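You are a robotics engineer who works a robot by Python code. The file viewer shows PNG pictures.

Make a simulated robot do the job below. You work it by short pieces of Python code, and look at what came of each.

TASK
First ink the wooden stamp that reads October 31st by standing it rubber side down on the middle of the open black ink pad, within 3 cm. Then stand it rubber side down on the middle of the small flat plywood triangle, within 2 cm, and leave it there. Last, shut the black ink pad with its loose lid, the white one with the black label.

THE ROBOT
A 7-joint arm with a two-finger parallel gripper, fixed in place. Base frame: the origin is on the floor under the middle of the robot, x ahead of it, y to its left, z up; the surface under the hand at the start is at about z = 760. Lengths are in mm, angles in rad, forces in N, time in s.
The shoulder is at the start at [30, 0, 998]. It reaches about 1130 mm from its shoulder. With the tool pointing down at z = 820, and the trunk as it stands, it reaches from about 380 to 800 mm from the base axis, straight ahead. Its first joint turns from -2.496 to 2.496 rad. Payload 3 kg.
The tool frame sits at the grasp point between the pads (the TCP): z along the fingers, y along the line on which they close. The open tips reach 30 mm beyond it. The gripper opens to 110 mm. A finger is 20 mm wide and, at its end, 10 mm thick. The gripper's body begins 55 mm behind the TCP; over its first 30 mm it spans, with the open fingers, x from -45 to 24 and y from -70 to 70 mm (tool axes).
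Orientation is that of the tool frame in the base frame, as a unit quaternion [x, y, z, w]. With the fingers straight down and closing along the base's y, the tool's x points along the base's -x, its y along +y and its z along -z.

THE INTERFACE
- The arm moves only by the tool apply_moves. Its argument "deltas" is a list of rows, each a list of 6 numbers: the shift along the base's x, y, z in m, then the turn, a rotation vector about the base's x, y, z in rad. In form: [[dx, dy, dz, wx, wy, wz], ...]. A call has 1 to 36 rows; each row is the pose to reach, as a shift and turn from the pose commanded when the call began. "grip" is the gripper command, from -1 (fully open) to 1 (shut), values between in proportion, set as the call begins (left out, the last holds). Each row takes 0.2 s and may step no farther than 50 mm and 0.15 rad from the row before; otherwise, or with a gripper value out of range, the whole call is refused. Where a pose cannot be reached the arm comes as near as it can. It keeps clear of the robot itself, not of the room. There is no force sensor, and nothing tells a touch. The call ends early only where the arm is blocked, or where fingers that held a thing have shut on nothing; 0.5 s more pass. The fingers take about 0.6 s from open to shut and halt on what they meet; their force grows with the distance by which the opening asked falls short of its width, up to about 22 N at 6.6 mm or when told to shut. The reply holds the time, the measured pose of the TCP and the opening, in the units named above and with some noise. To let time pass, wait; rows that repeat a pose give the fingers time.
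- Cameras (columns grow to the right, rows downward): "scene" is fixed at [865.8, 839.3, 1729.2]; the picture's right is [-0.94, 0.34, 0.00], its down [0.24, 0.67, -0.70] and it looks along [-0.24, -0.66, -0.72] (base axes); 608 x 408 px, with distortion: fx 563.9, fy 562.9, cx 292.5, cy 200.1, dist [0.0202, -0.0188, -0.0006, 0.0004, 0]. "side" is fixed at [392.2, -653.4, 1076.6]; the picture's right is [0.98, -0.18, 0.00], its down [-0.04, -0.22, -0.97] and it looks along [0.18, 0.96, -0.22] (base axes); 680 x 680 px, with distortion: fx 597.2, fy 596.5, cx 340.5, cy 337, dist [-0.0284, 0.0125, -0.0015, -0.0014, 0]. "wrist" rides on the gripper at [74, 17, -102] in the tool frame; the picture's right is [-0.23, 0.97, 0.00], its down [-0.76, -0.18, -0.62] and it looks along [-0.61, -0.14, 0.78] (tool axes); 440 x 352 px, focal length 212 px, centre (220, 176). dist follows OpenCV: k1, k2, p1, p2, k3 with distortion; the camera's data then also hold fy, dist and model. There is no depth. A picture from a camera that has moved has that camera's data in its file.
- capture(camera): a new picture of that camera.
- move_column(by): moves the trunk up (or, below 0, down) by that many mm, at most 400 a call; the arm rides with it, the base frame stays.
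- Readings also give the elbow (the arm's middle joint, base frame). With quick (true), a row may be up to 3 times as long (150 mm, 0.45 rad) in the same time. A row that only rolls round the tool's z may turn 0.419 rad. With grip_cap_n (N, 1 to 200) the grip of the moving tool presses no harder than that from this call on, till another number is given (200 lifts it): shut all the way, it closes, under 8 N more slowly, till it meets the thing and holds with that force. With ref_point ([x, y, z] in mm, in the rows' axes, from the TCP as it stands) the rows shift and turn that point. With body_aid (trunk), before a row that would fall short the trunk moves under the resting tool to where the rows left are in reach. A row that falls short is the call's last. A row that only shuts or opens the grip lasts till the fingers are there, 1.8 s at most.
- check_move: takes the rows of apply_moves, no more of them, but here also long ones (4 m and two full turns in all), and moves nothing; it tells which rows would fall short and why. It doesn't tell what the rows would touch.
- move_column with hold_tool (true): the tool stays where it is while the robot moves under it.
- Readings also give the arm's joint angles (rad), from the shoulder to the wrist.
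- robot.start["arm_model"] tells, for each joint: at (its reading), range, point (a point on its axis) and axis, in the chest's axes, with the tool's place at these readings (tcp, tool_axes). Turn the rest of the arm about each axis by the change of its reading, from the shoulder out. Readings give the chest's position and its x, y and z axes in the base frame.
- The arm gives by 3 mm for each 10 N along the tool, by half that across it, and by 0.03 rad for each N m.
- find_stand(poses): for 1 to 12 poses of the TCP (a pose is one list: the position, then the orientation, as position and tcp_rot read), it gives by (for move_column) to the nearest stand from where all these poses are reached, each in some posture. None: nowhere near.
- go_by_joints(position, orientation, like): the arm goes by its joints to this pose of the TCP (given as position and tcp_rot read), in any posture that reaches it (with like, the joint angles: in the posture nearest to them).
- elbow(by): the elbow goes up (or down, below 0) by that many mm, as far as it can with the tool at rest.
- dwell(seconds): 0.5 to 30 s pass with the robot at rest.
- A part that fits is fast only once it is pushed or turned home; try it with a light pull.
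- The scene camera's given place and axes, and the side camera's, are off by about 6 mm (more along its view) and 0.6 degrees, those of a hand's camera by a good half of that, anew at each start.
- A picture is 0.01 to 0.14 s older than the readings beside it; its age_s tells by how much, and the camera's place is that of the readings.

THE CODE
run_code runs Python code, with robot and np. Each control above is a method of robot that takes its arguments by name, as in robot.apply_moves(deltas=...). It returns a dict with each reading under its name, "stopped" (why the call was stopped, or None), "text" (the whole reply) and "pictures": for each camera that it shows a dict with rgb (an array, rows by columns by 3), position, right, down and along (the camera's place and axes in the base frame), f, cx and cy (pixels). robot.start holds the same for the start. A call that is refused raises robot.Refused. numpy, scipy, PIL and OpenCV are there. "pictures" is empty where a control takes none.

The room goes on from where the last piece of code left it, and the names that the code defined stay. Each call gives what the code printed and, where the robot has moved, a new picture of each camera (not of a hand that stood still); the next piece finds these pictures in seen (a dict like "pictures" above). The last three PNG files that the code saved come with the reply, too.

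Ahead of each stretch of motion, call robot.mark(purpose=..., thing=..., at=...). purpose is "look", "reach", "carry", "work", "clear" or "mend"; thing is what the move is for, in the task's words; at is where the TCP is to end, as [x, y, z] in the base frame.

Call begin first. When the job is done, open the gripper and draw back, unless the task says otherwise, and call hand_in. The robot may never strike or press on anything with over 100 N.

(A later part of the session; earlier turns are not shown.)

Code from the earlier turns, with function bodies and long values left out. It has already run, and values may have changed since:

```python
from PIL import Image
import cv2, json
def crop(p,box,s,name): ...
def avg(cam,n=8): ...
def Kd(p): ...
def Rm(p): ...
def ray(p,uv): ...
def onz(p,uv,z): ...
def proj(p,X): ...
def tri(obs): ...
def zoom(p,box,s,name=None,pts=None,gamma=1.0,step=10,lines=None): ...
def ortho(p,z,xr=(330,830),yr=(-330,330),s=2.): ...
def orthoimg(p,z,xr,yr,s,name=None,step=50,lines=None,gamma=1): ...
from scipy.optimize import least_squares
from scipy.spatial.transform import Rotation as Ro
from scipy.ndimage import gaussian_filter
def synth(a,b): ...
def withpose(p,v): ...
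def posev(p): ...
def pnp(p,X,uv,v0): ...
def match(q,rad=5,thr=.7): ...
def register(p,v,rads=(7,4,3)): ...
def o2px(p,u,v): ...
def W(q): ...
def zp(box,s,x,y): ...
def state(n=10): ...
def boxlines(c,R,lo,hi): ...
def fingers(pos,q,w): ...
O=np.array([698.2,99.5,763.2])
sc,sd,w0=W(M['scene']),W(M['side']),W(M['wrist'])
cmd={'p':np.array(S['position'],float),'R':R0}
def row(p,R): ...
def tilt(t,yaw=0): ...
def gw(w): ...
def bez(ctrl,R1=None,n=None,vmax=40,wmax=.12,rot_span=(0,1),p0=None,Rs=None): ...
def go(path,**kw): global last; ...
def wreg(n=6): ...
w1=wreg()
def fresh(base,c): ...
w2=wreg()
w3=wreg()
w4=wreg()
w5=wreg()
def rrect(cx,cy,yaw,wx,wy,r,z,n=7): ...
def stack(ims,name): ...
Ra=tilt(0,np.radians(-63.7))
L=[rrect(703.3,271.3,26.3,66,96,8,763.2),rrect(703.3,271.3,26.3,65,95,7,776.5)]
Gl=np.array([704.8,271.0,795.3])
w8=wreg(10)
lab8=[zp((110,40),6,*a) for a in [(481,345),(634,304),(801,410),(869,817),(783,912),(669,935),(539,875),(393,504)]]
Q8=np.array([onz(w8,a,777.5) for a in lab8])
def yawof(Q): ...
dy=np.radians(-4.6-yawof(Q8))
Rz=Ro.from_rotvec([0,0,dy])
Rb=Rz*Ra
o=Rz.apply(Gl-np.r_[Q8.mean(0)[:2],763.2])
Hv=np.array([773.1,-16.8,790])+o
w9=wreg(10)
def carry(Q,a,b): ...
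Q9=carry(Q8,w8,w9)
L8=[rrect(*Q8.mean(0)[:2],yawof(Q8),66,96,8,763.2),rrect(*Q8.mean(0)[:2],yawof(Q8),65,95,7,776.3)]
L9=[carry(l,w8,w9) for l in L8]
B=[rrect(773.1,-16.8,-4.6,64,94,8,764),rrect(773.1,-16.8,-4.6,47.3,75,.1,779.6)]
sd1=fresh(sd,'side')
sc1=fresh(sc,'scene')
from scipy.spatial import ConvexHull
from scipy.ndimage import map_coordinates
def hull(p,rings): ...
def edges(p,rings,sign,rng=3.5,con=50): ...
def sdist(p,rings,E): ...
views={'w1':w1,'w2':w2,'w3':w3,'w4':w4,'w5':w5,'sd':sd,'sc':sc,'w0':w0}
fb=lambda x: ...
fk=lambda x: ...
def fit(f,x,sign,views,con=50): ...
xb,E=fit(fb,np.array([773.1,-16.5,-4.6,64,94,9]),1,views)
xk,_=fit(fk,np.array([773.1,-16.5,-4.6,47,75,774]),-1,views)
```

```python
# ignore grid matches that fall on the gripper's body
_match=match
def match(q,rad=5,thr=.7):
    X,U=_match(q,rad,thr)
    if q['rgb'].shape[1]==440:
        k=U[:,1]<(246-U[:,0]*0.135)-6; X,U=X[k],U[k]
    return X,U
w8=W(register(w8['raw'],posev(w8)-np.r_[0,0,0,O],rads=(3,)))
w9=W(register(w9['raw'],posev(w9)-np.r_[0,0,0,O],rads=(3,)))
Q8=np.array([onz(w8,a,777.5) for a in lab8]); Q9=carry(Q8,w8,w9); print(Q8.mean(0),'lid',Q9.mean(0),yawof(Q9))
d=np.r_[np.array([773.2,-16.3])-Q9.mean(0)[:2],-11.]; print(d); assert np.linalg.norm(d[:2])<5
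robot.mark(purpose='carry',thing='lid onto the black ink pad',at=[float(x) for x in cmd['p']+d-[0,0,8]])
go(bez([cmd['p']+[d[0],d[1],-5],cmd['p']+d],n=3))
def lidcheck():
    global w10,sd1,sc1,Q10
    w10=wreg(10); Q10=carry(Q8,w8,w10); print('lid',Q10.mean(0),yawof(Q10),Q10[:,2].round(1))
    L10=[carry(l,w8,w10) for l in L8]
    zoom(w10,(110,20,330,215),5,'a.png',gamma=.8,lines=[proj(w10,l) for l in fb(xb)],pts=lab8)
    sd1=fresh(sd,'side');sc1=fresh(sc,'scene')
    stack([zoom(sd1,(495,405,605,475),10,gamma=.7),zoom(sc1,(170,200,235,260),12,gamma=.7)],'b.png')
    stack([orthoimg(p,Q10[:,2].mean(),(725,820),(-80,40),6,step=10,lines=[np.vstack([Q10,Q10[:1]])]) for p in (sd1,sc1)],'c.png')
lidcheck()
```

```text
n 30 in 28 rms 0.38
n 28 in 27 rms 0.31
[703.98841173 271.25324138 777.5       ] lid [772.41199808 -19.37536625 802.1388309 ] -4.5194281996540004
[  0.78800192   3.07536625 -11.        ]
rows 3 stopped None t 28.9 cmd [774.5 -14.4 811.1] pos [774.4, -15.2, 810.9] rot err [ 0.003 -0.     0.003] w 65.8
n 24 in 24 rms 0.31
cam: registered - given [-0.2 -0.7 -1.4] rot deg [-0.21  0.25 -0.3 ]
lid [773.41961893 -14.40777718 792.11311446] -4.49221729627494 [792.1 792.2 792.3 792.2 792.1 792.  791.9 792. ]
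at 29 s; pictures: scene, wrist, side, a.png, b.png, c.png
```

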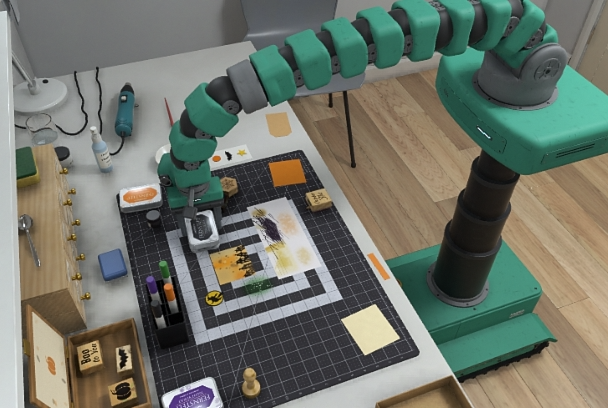

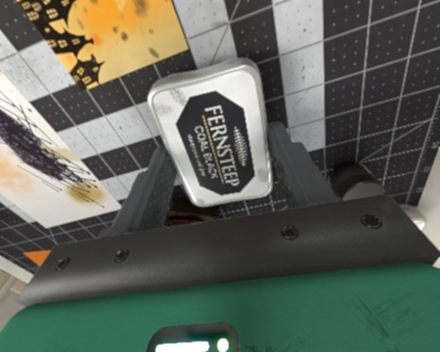

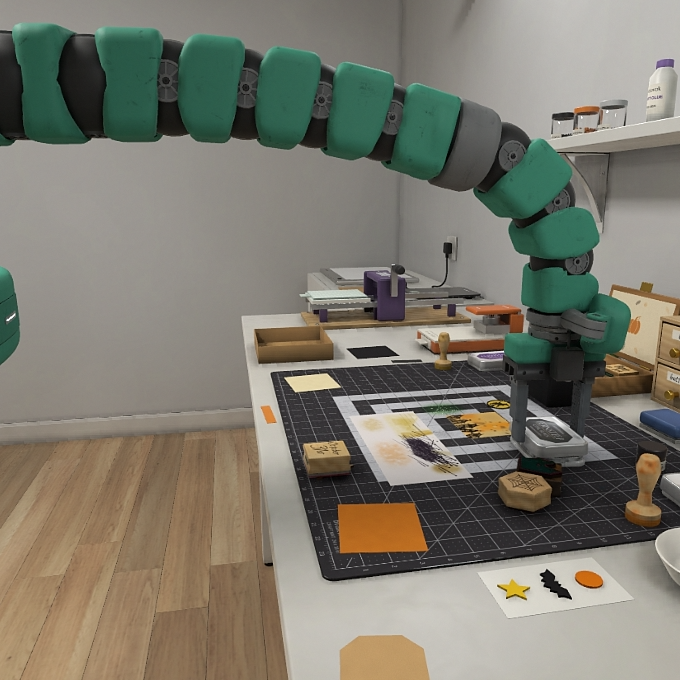

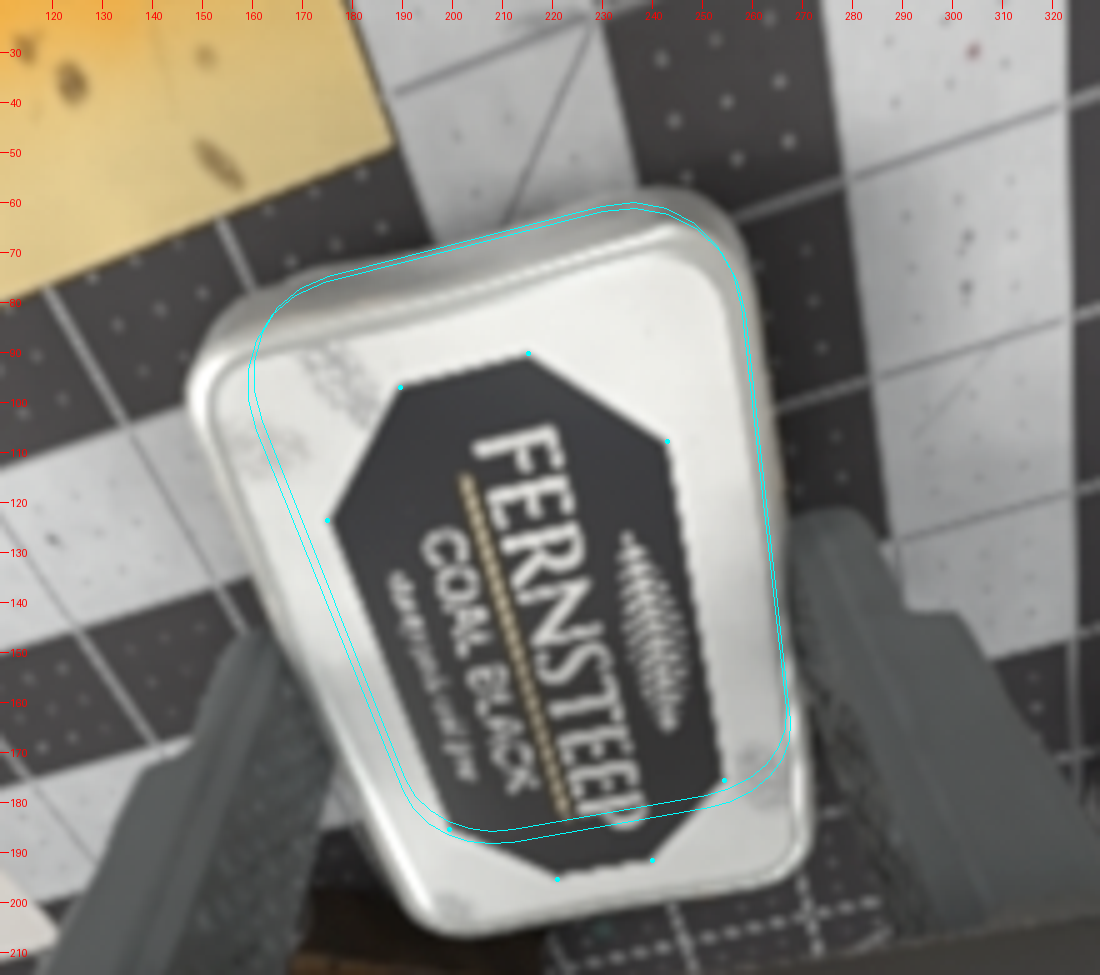

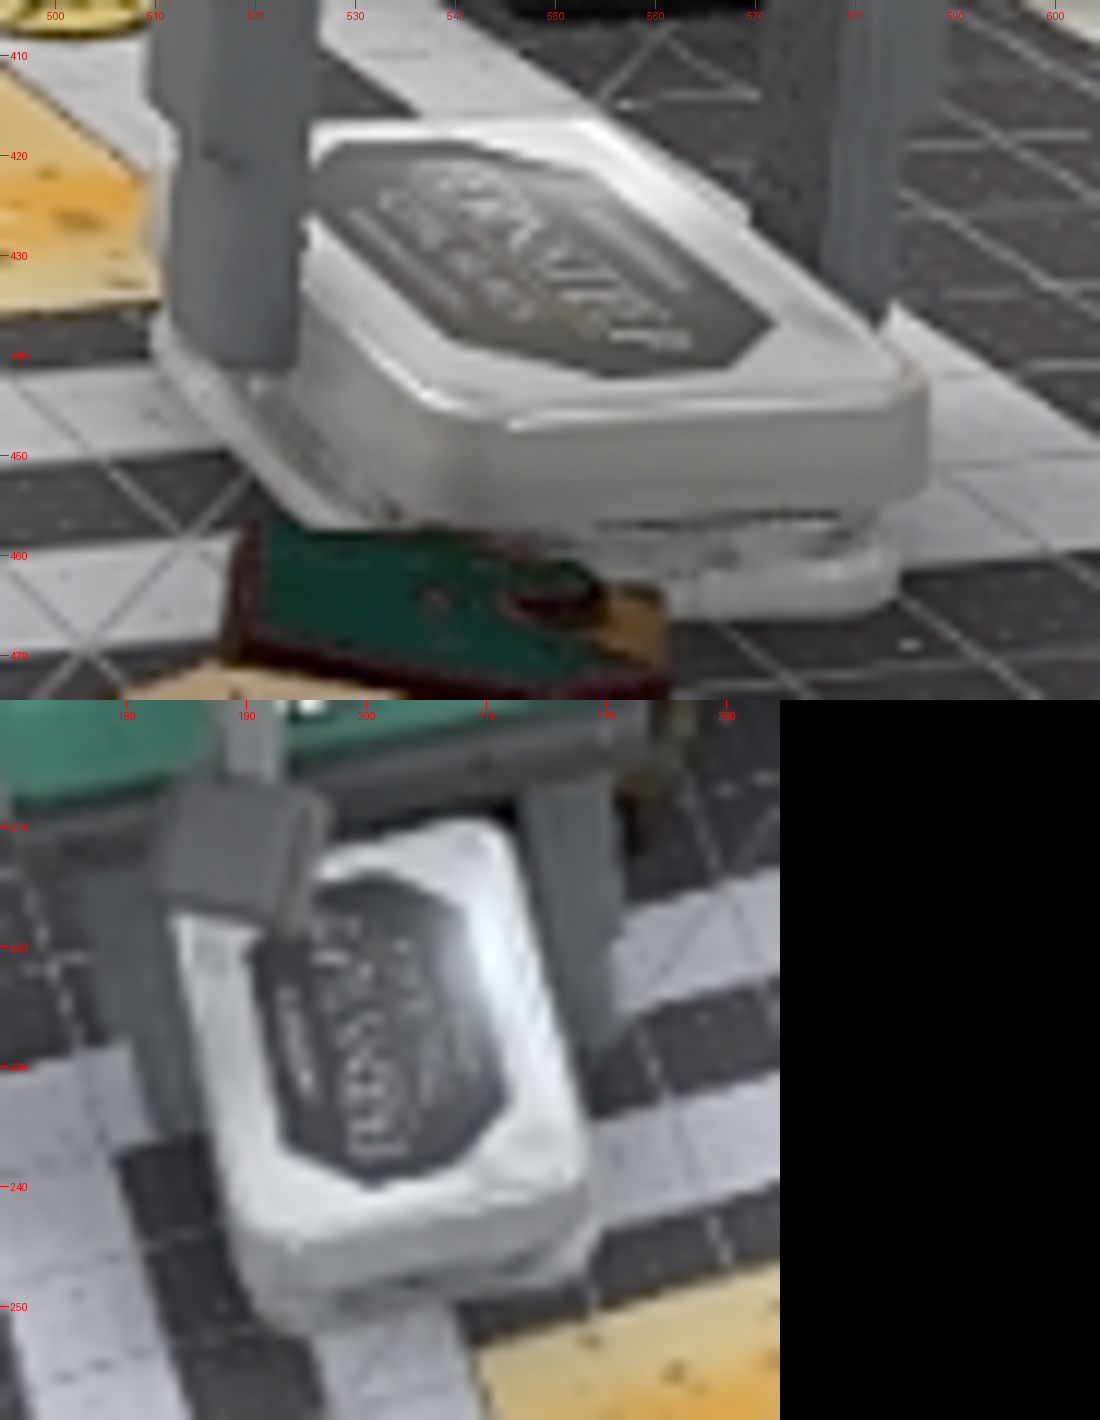

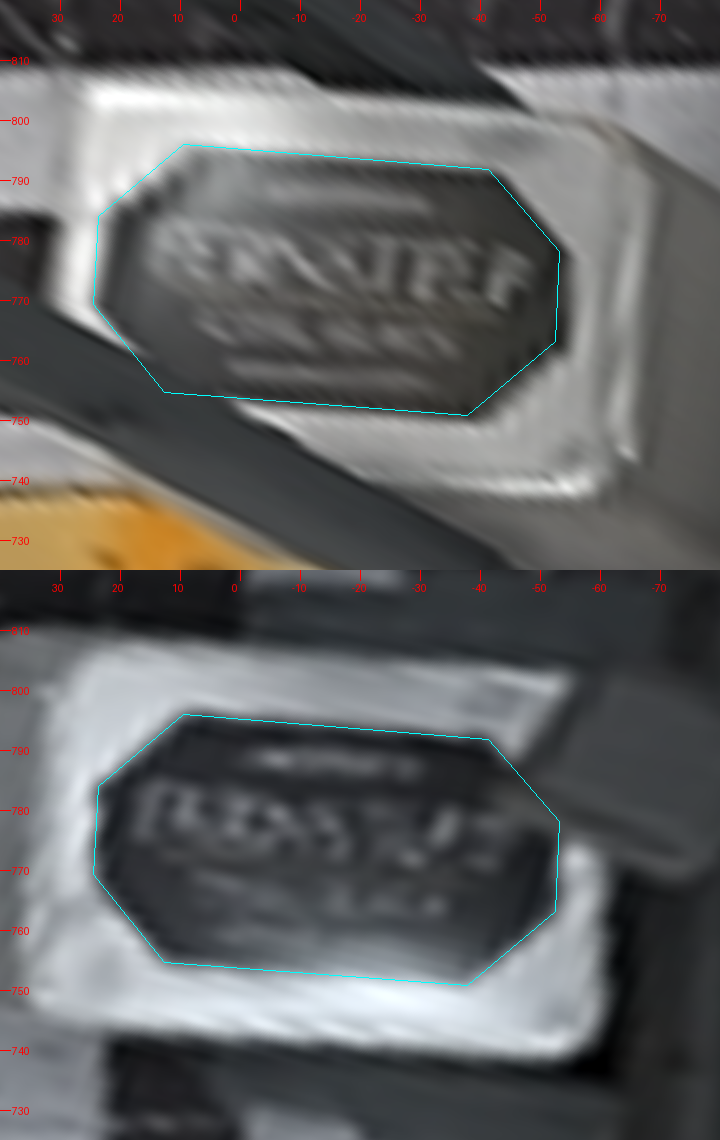

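```python
d=np.array([-0.1,-1.3,-9.0])
robot.mark(purpose='carry',thing='lid onto the black ink pad',at=[float(x) for x in cmd['p']+d])
p=cmd['p'].copy()
go([(p+[d[0],d[1],-2],cmd['R']),(p+[d[0],d[1],-5.5],cmd['R']),(p+d,cmd['R'])])
lidcheck()
stack([zoom(sc,(112,178,170,218),12),zoom(w1,(0,155,90,225),10)],'c.png')
```

```text
rows 3 stopped None t 29.7 cmd [774.4 -15.7 802.1] pos [774.2, -17.7, 803.9] rot err [0.001 0.001 0.003] w 65.8
n 19 in 18 rms 0.27
cam: registered - given [-1.   0.7 -0.8] rot deg [-0.36  0.3  -0.31]
lid [773.27166975 -15.27362192 784.41134077] -4.469771085049353 [784.6 784.6 784.6 784.4 784.3 784.2 784.2 784.4]
at 30 s; pictures: scene, wrist, side, a.png, b.png, c.png
```

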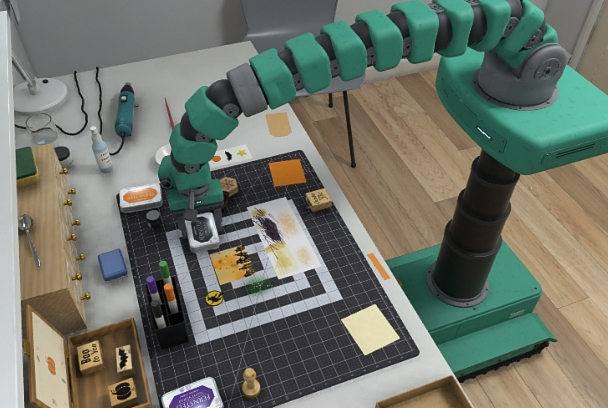

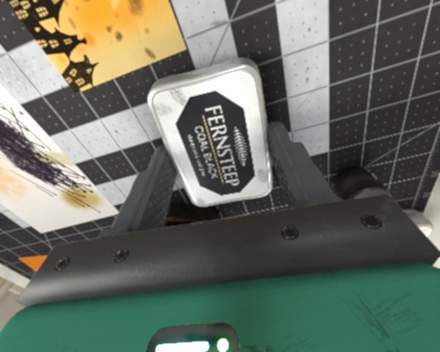

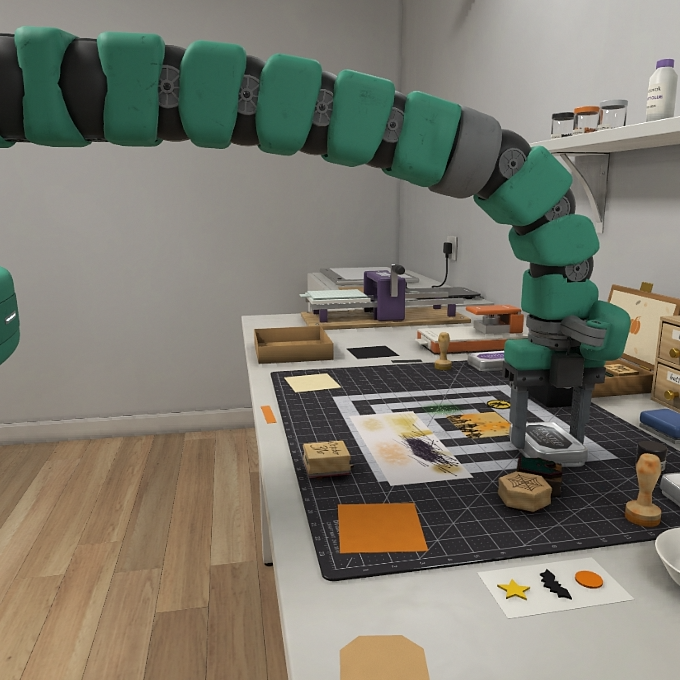

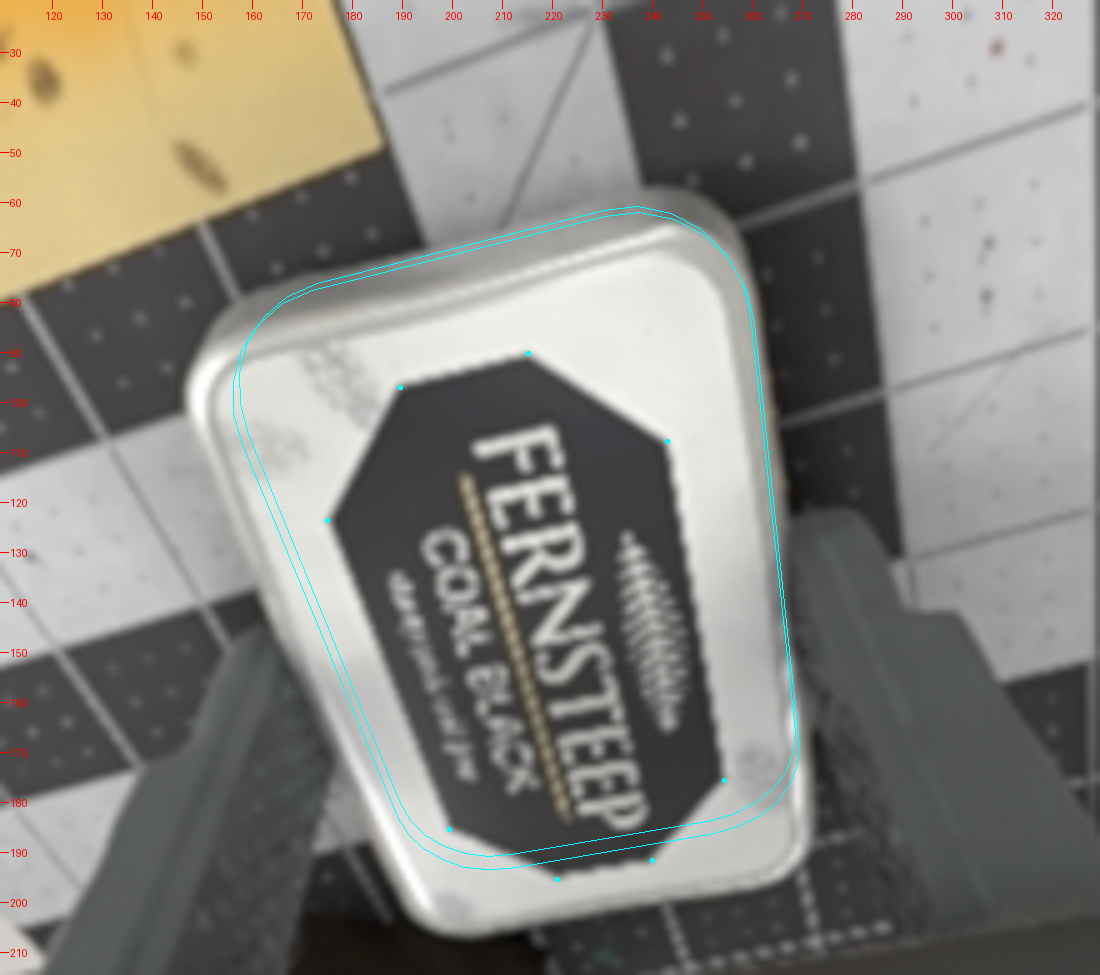

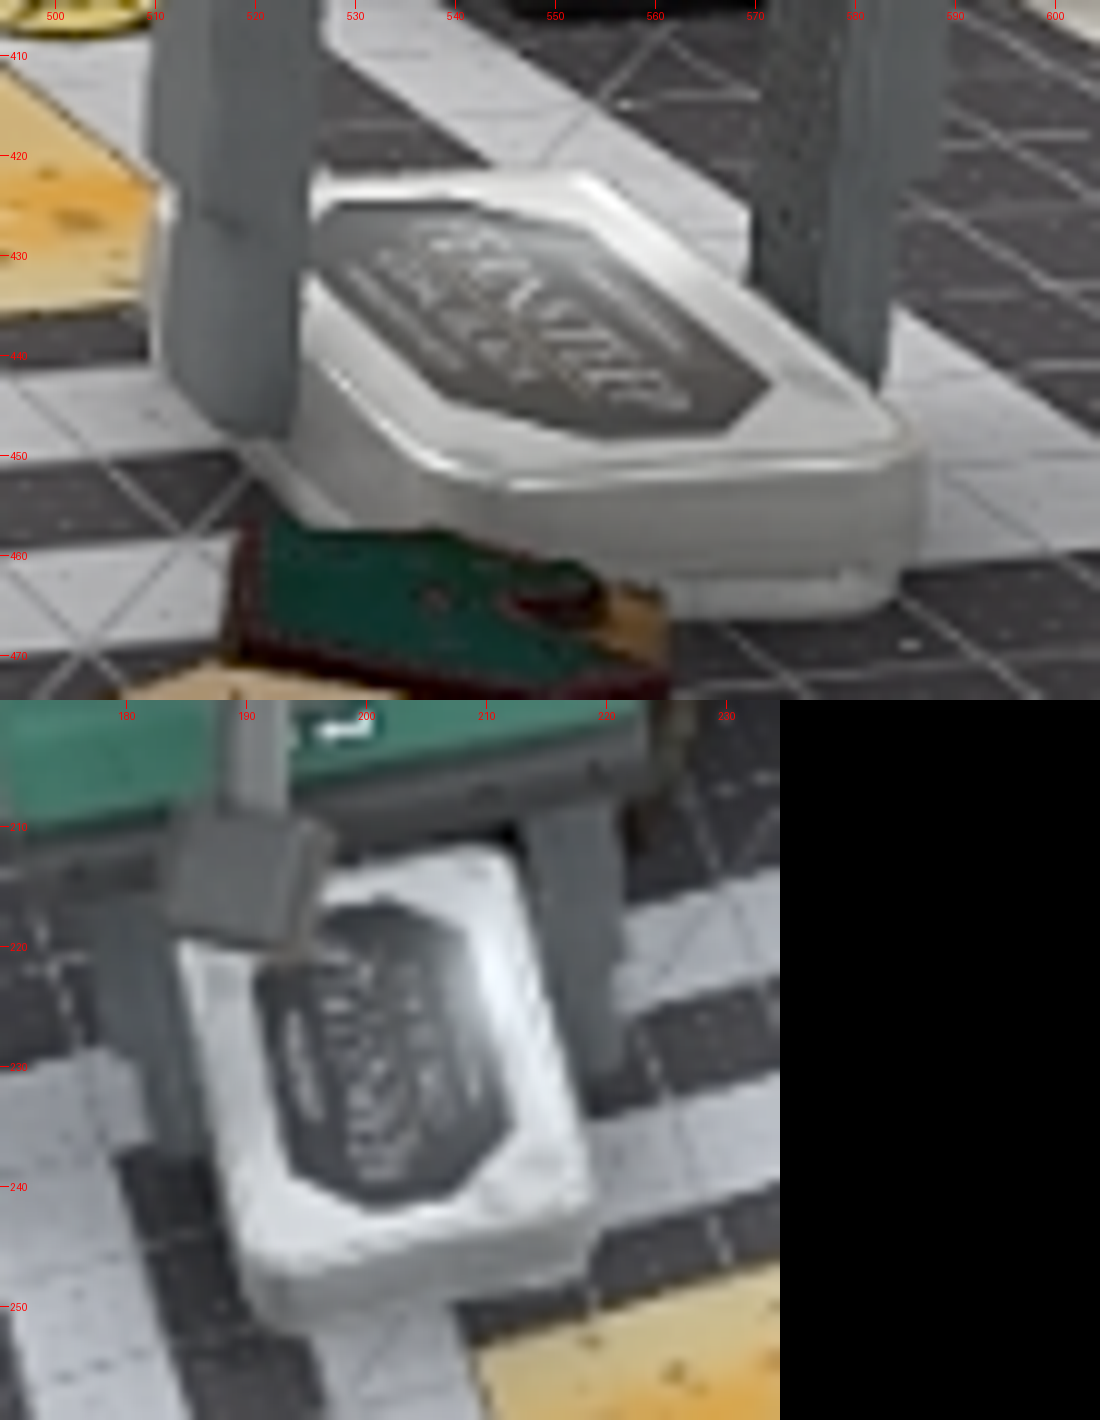

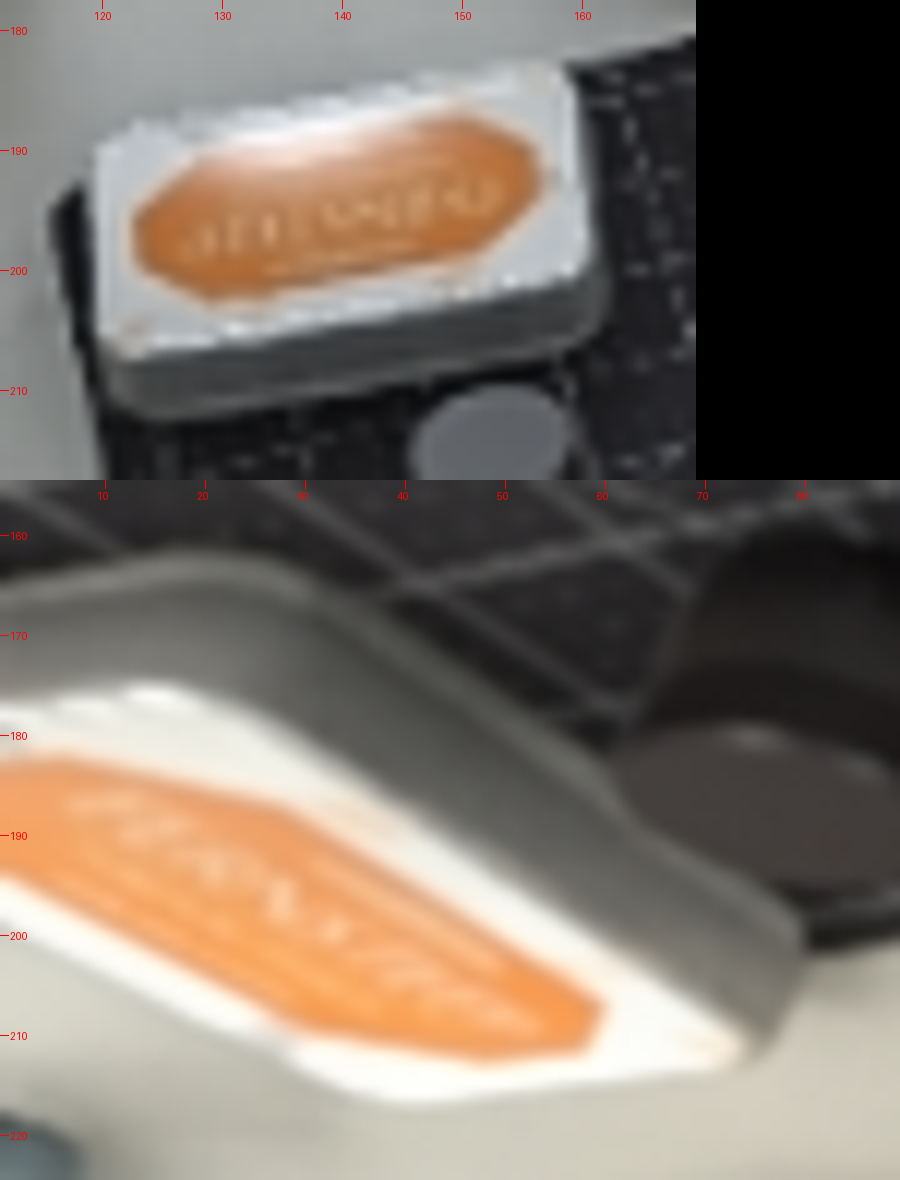

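```python
zs=[tri([(w1,zp((0,155),10,a[0],a[1]-480)),(sc,zp((112,178),12,*b))]) for a,b in [((65,755),(543,190)),((285,803),(478,255)),((606,1007),(208,300)),((586,1050),(140,270)),((487,1062),(133,218)),((305,1030),(195,155))]]
print('orange top',[z[0][2].round(1) for z in zs])
sd_before=sd1
p=cmd['p'].copy(); d=np.array([0,-.3,-6.])
robot.mark(purpose='work',thing='press the lid home on the black ink pad',at=[float(x) for x in p+d])
go([(p+d*k,cmd['R']) for k in (.35,.7,1,1)])
lidcheck()
```

```text
orange top [np.float64(783.6), np.float64(782.9), np.float64(783.0), np.float64(781.9), np.float64(781.6), np.float64(780.7)]
rows 4 stopped None t 30.5 cmd [774.4 -16.  796.1] pos [773.6, -17.8, 802.3] rot err [ 0.003 -0.003  0.003] w 65.8
n 19 in 18 rms 0.26
cam: registered - given [-0.7 -0.1 -1.2] rot deg [-0.13  0.18 -0.24]
lid [773.18918815 -15.01943665 783.19572491] -4.419602558755657 [783.2 783.2 783.3 783.3 783.2 783.1 783.1 783.1]
at 31 s; pictures: scene, wrist, side, a.png, b.png, c.png
```

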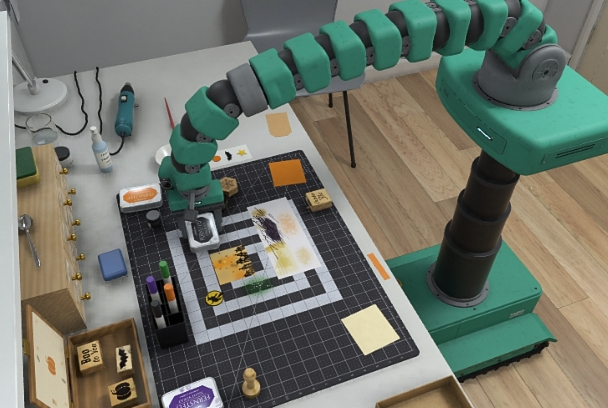

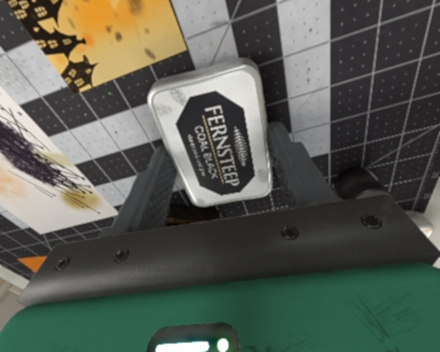

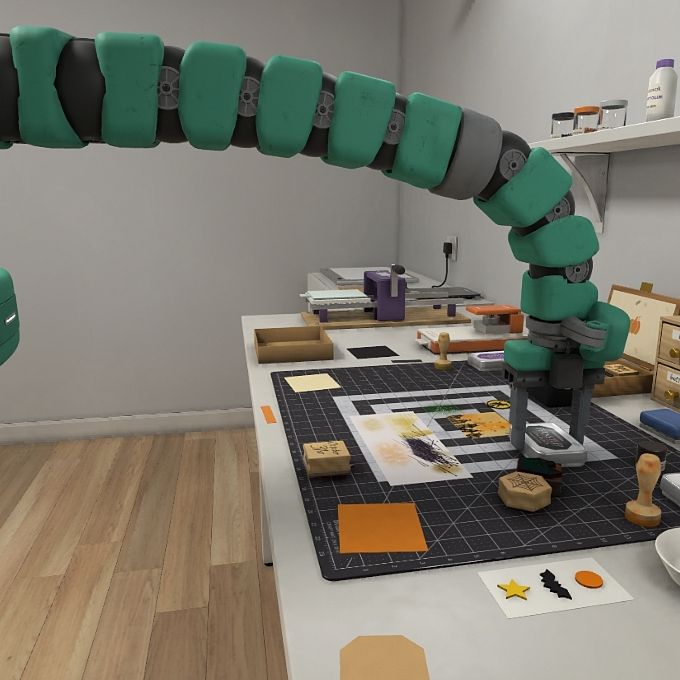

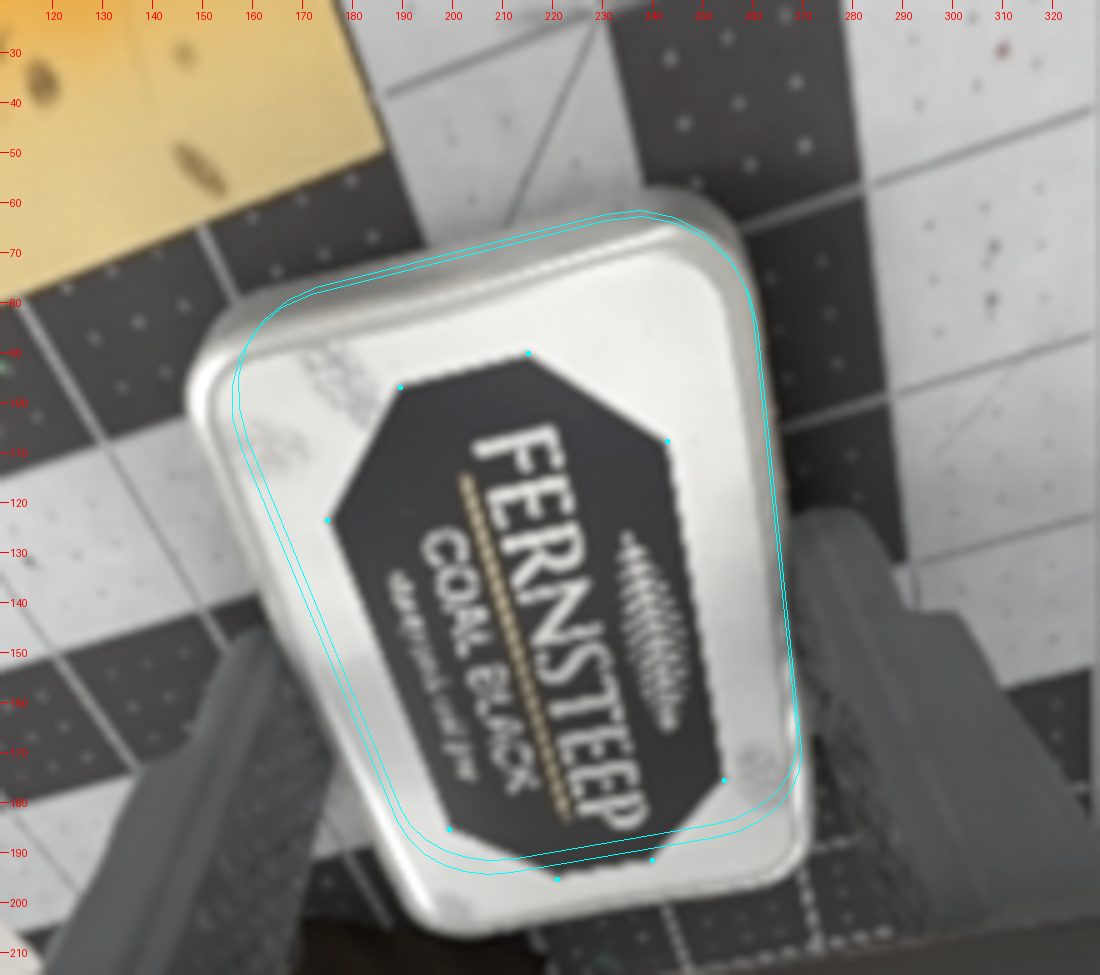

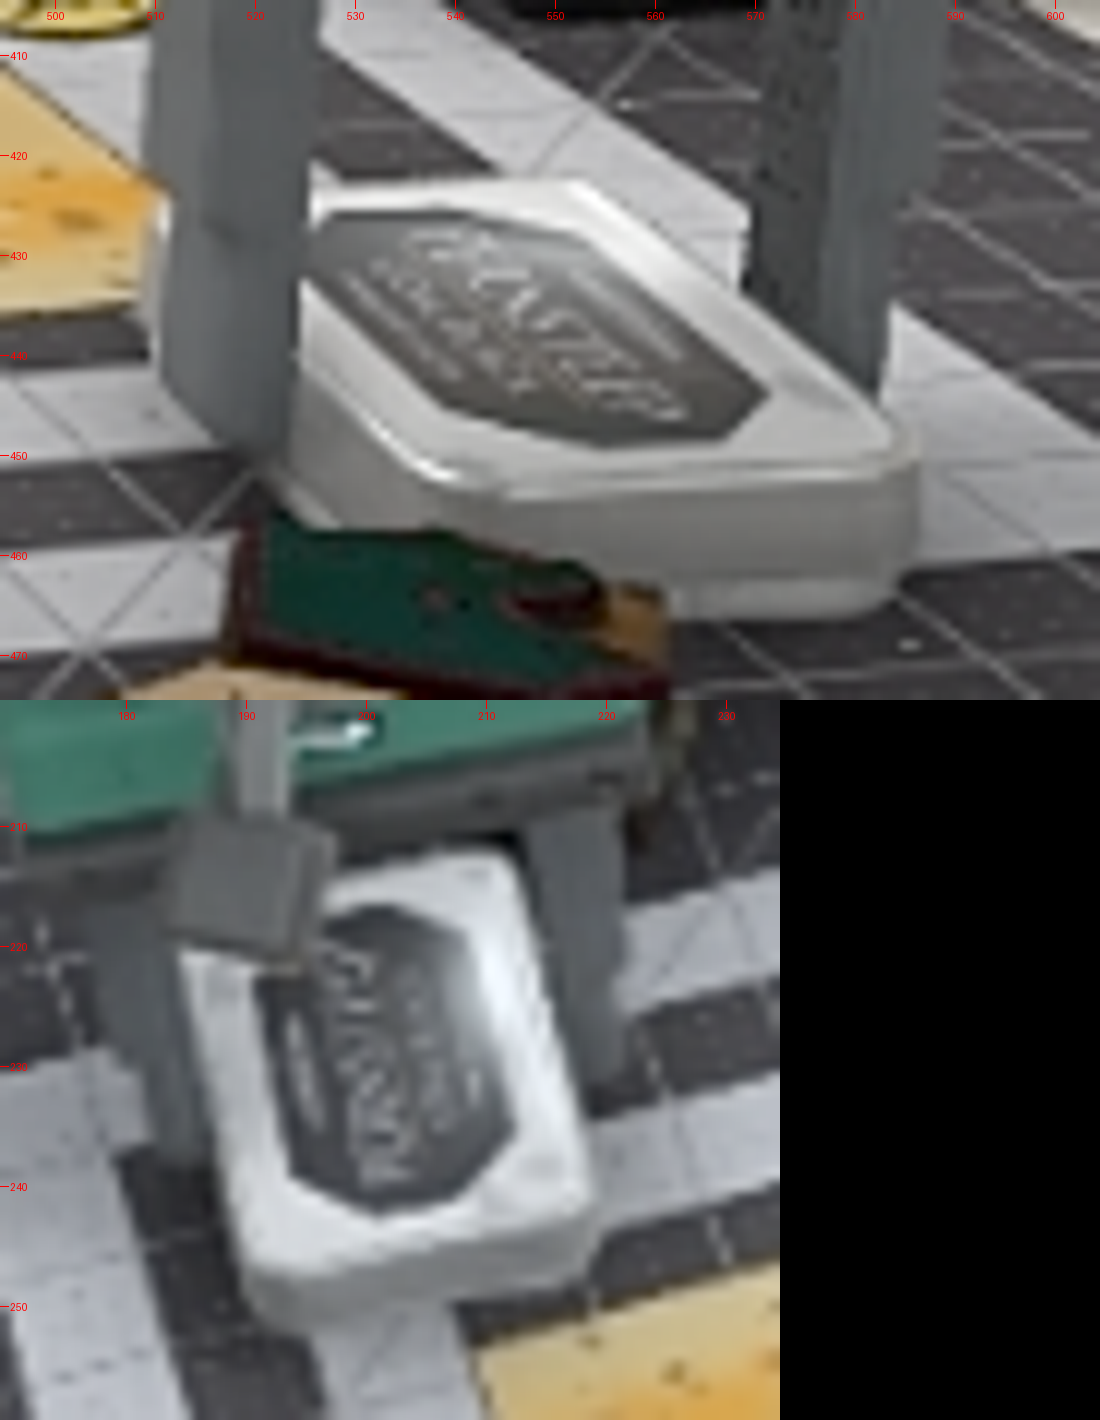

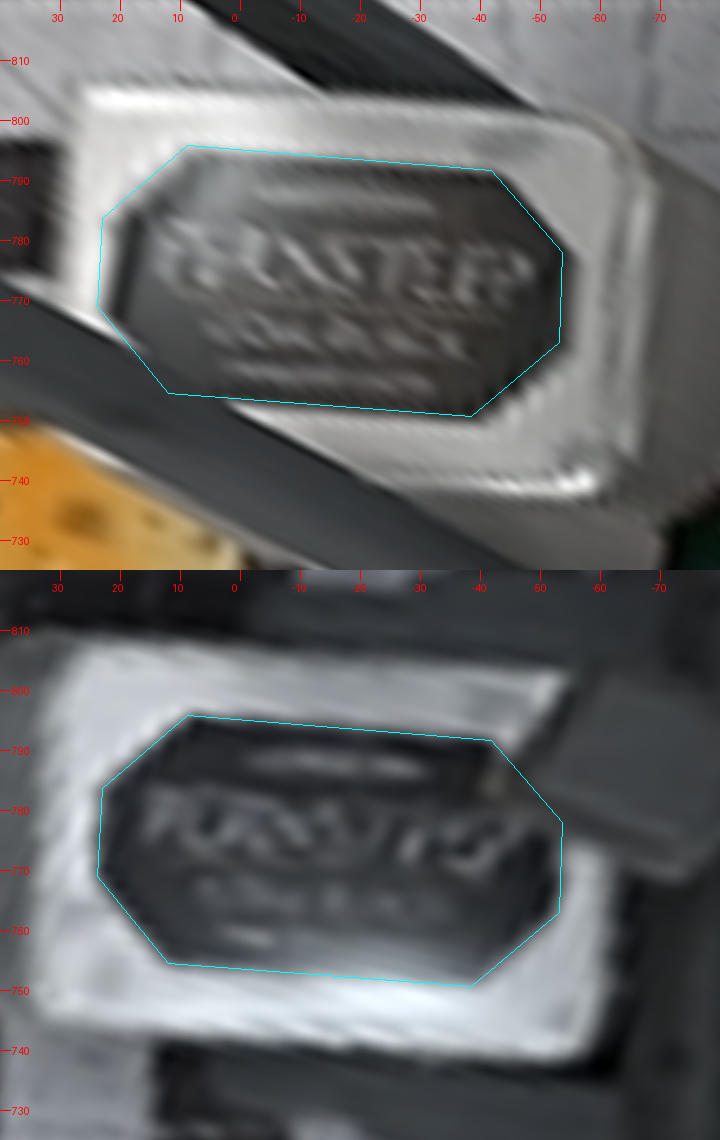

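```python
sd_seat=sd1; sc_seat=sc1; seat=cmd['p'].copy()
t=seat+[0,0,9.5]
robot.mark(purpose='work',thing='try the lid of the black ink pad with a light pull',at=[float(x) for x in t])
go(bez([t],n=3))
lidcheck()
stack([zoom(sd_seat,(495,415,605,475),10,gamma=.8),zoom(sd1,(495,415,605,475),10,gamma=.8)],'c.png')
```

```text
rows 3 stopped None t 31.4 cmd [774.4 -16.  805.6] pos [774.8, -16.7, 807.6] rot err [ 0.004 -0.002  0.   ] w 65.8
n 21 in 21 rms 0.25
cam: registered - given [-1.5 -0.4 -1. ] rot deg [-0.15  0.28 -0.31]
lid [773.66583741 -14.77381689 788.93231948] -4.458879023735324 [789.  789.1 789.2 789.  788.9 788.8 788.7 788.9]
at 31 s; pictures: scene, wrist, side, a.png, b.png, c.png
```

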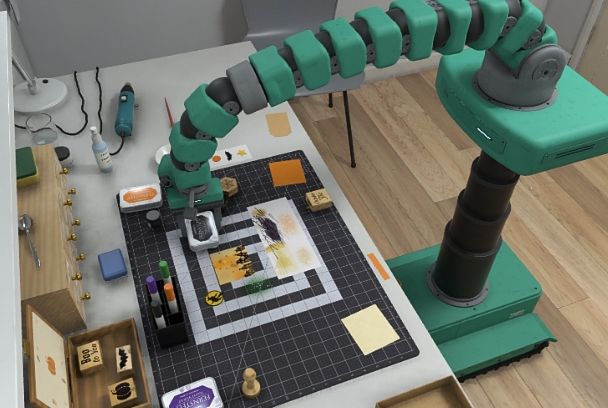

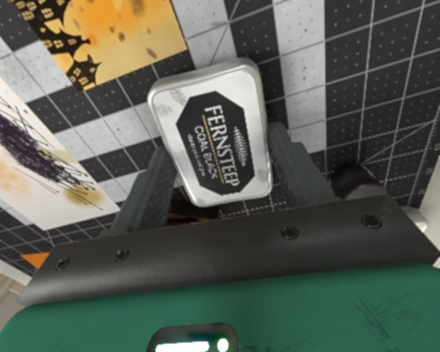

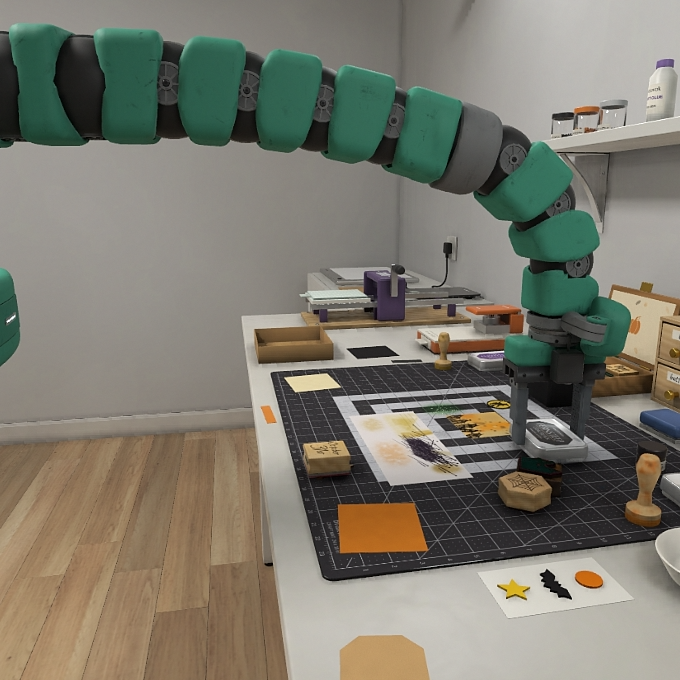

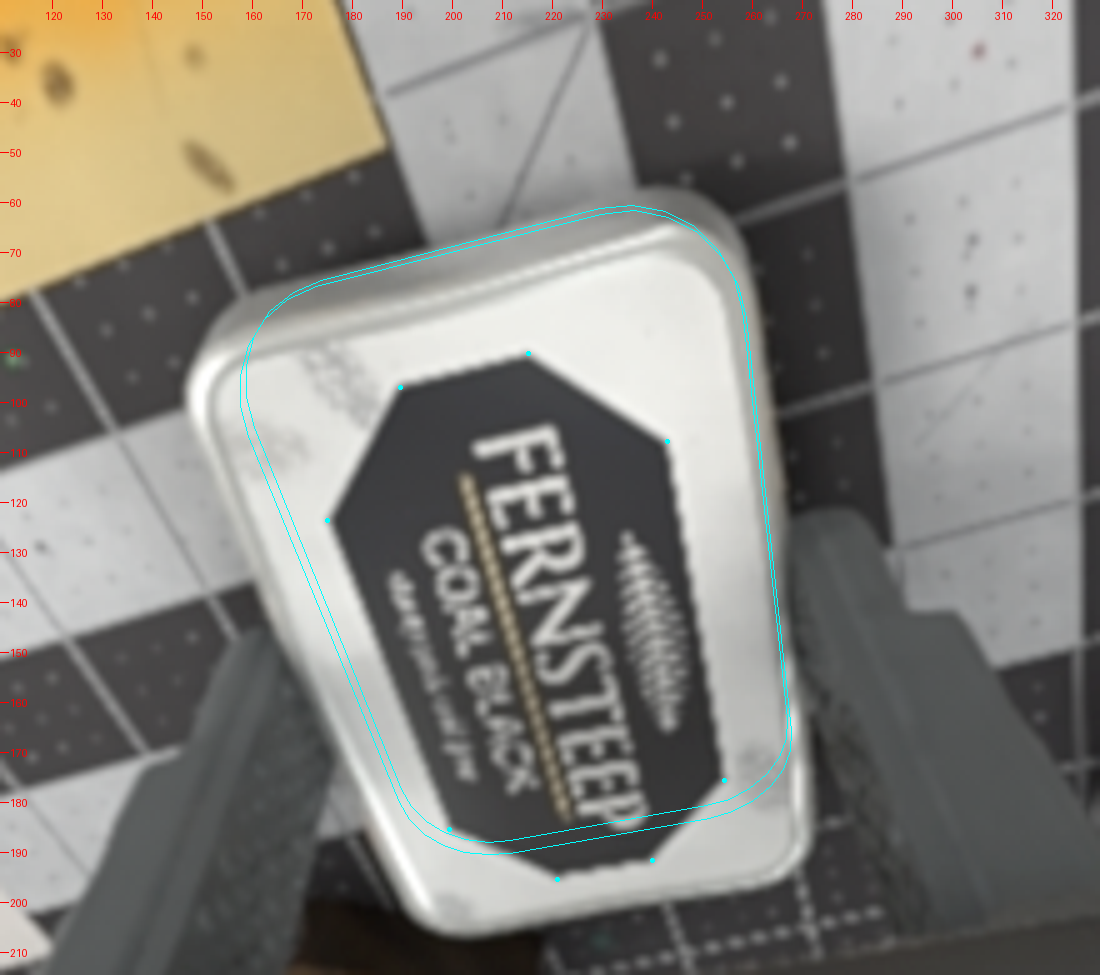

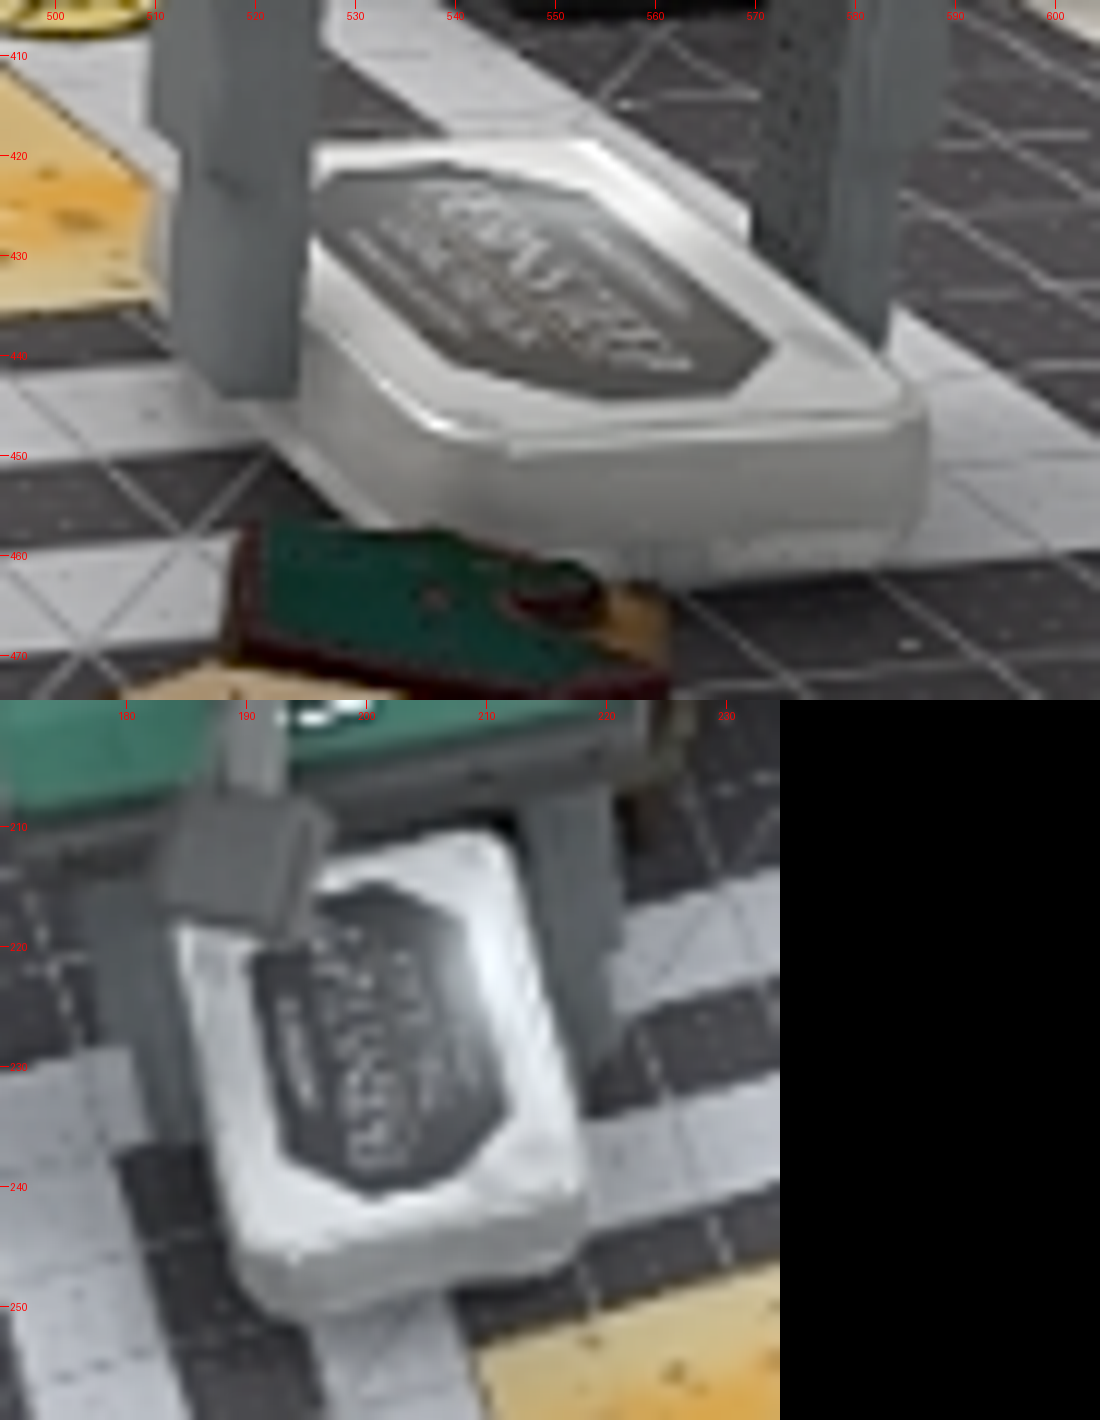

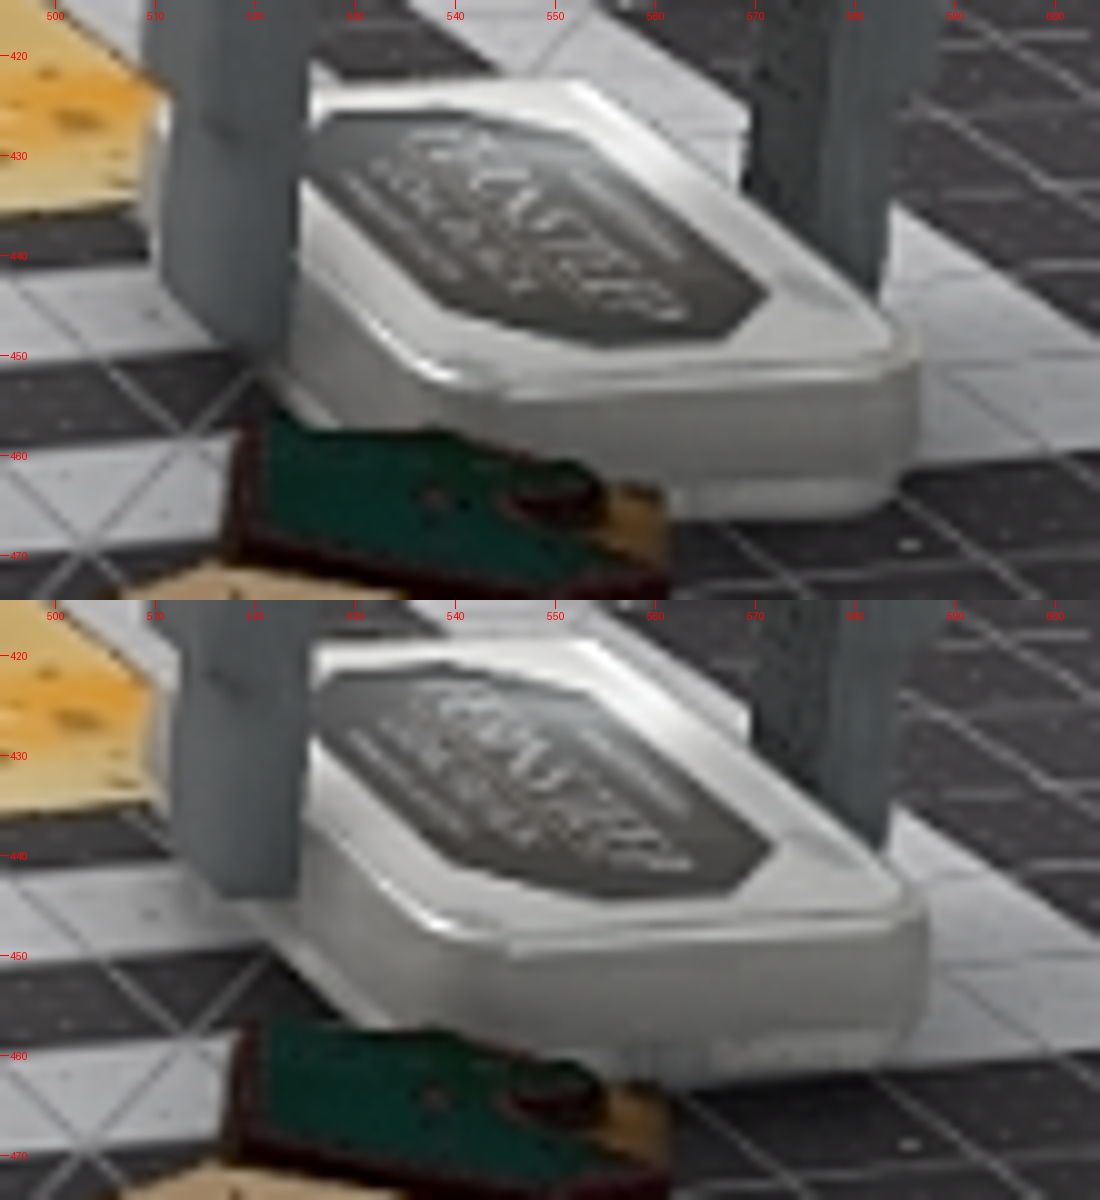

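```python
t=np.array([774.2,-16.3,799.5])
robot.mark(purpose='carry',thing='shut black ink pad back onto the mat',at=[float(x) for x in t])
go(bez([t],n=3))
assert last['position'][2]<803.5
end=np.array([715,-16.,940.])
robot.mark(purpose='clear',thing='shut black ink pad',at=[float(x) for x in end])
go([(cmd['p'],cmd['R'])]*2+bez([t+[0,0,90],end],n=7),grip=-1)
sd1=fresh(sd,'side');sc1=fresh(sc,'scene'); w11=wreg()
stack([zoom(sd1,(285,425,375,490),10,gamma=.7),zoom(sc1,(290,175,350,225),14,gamma=.8)],'a.png')
stack([zoom(sd1,(495,410,605,475),10,gamma=.8),zoom(w11,(130,0,300,140),6)],'b.png')
stack([Image.fromarray(np.clip(3*abs(a['rgb'].astype(int)-b['rgb']),0,255).astype(np.uint8)) for a,b in ((sc1,sc),(sd1,sd))],'c.png')
```

```text
rows 3 stopped None t 32.2 cmd [774.2 -16.3 799.5] pos [773.4, -14.8, 802.2] rot err [0.001 0.001 0.   ] w 65.8
rows 9 stopped None t 35.1 cmd [715. -16. 940.] pos [714.5, -15.7, 940.4] rot err [ 0.    -0.    -0.002] w 109.7
n 87 in 86 rms 0.36
cam: registered - given [-0.4  1.1 -1.3] rot deg [ 0.03  0.01 -0.21]
at 35 s; pictures: scene, wrist, side, a.png, b.png, c.png
```

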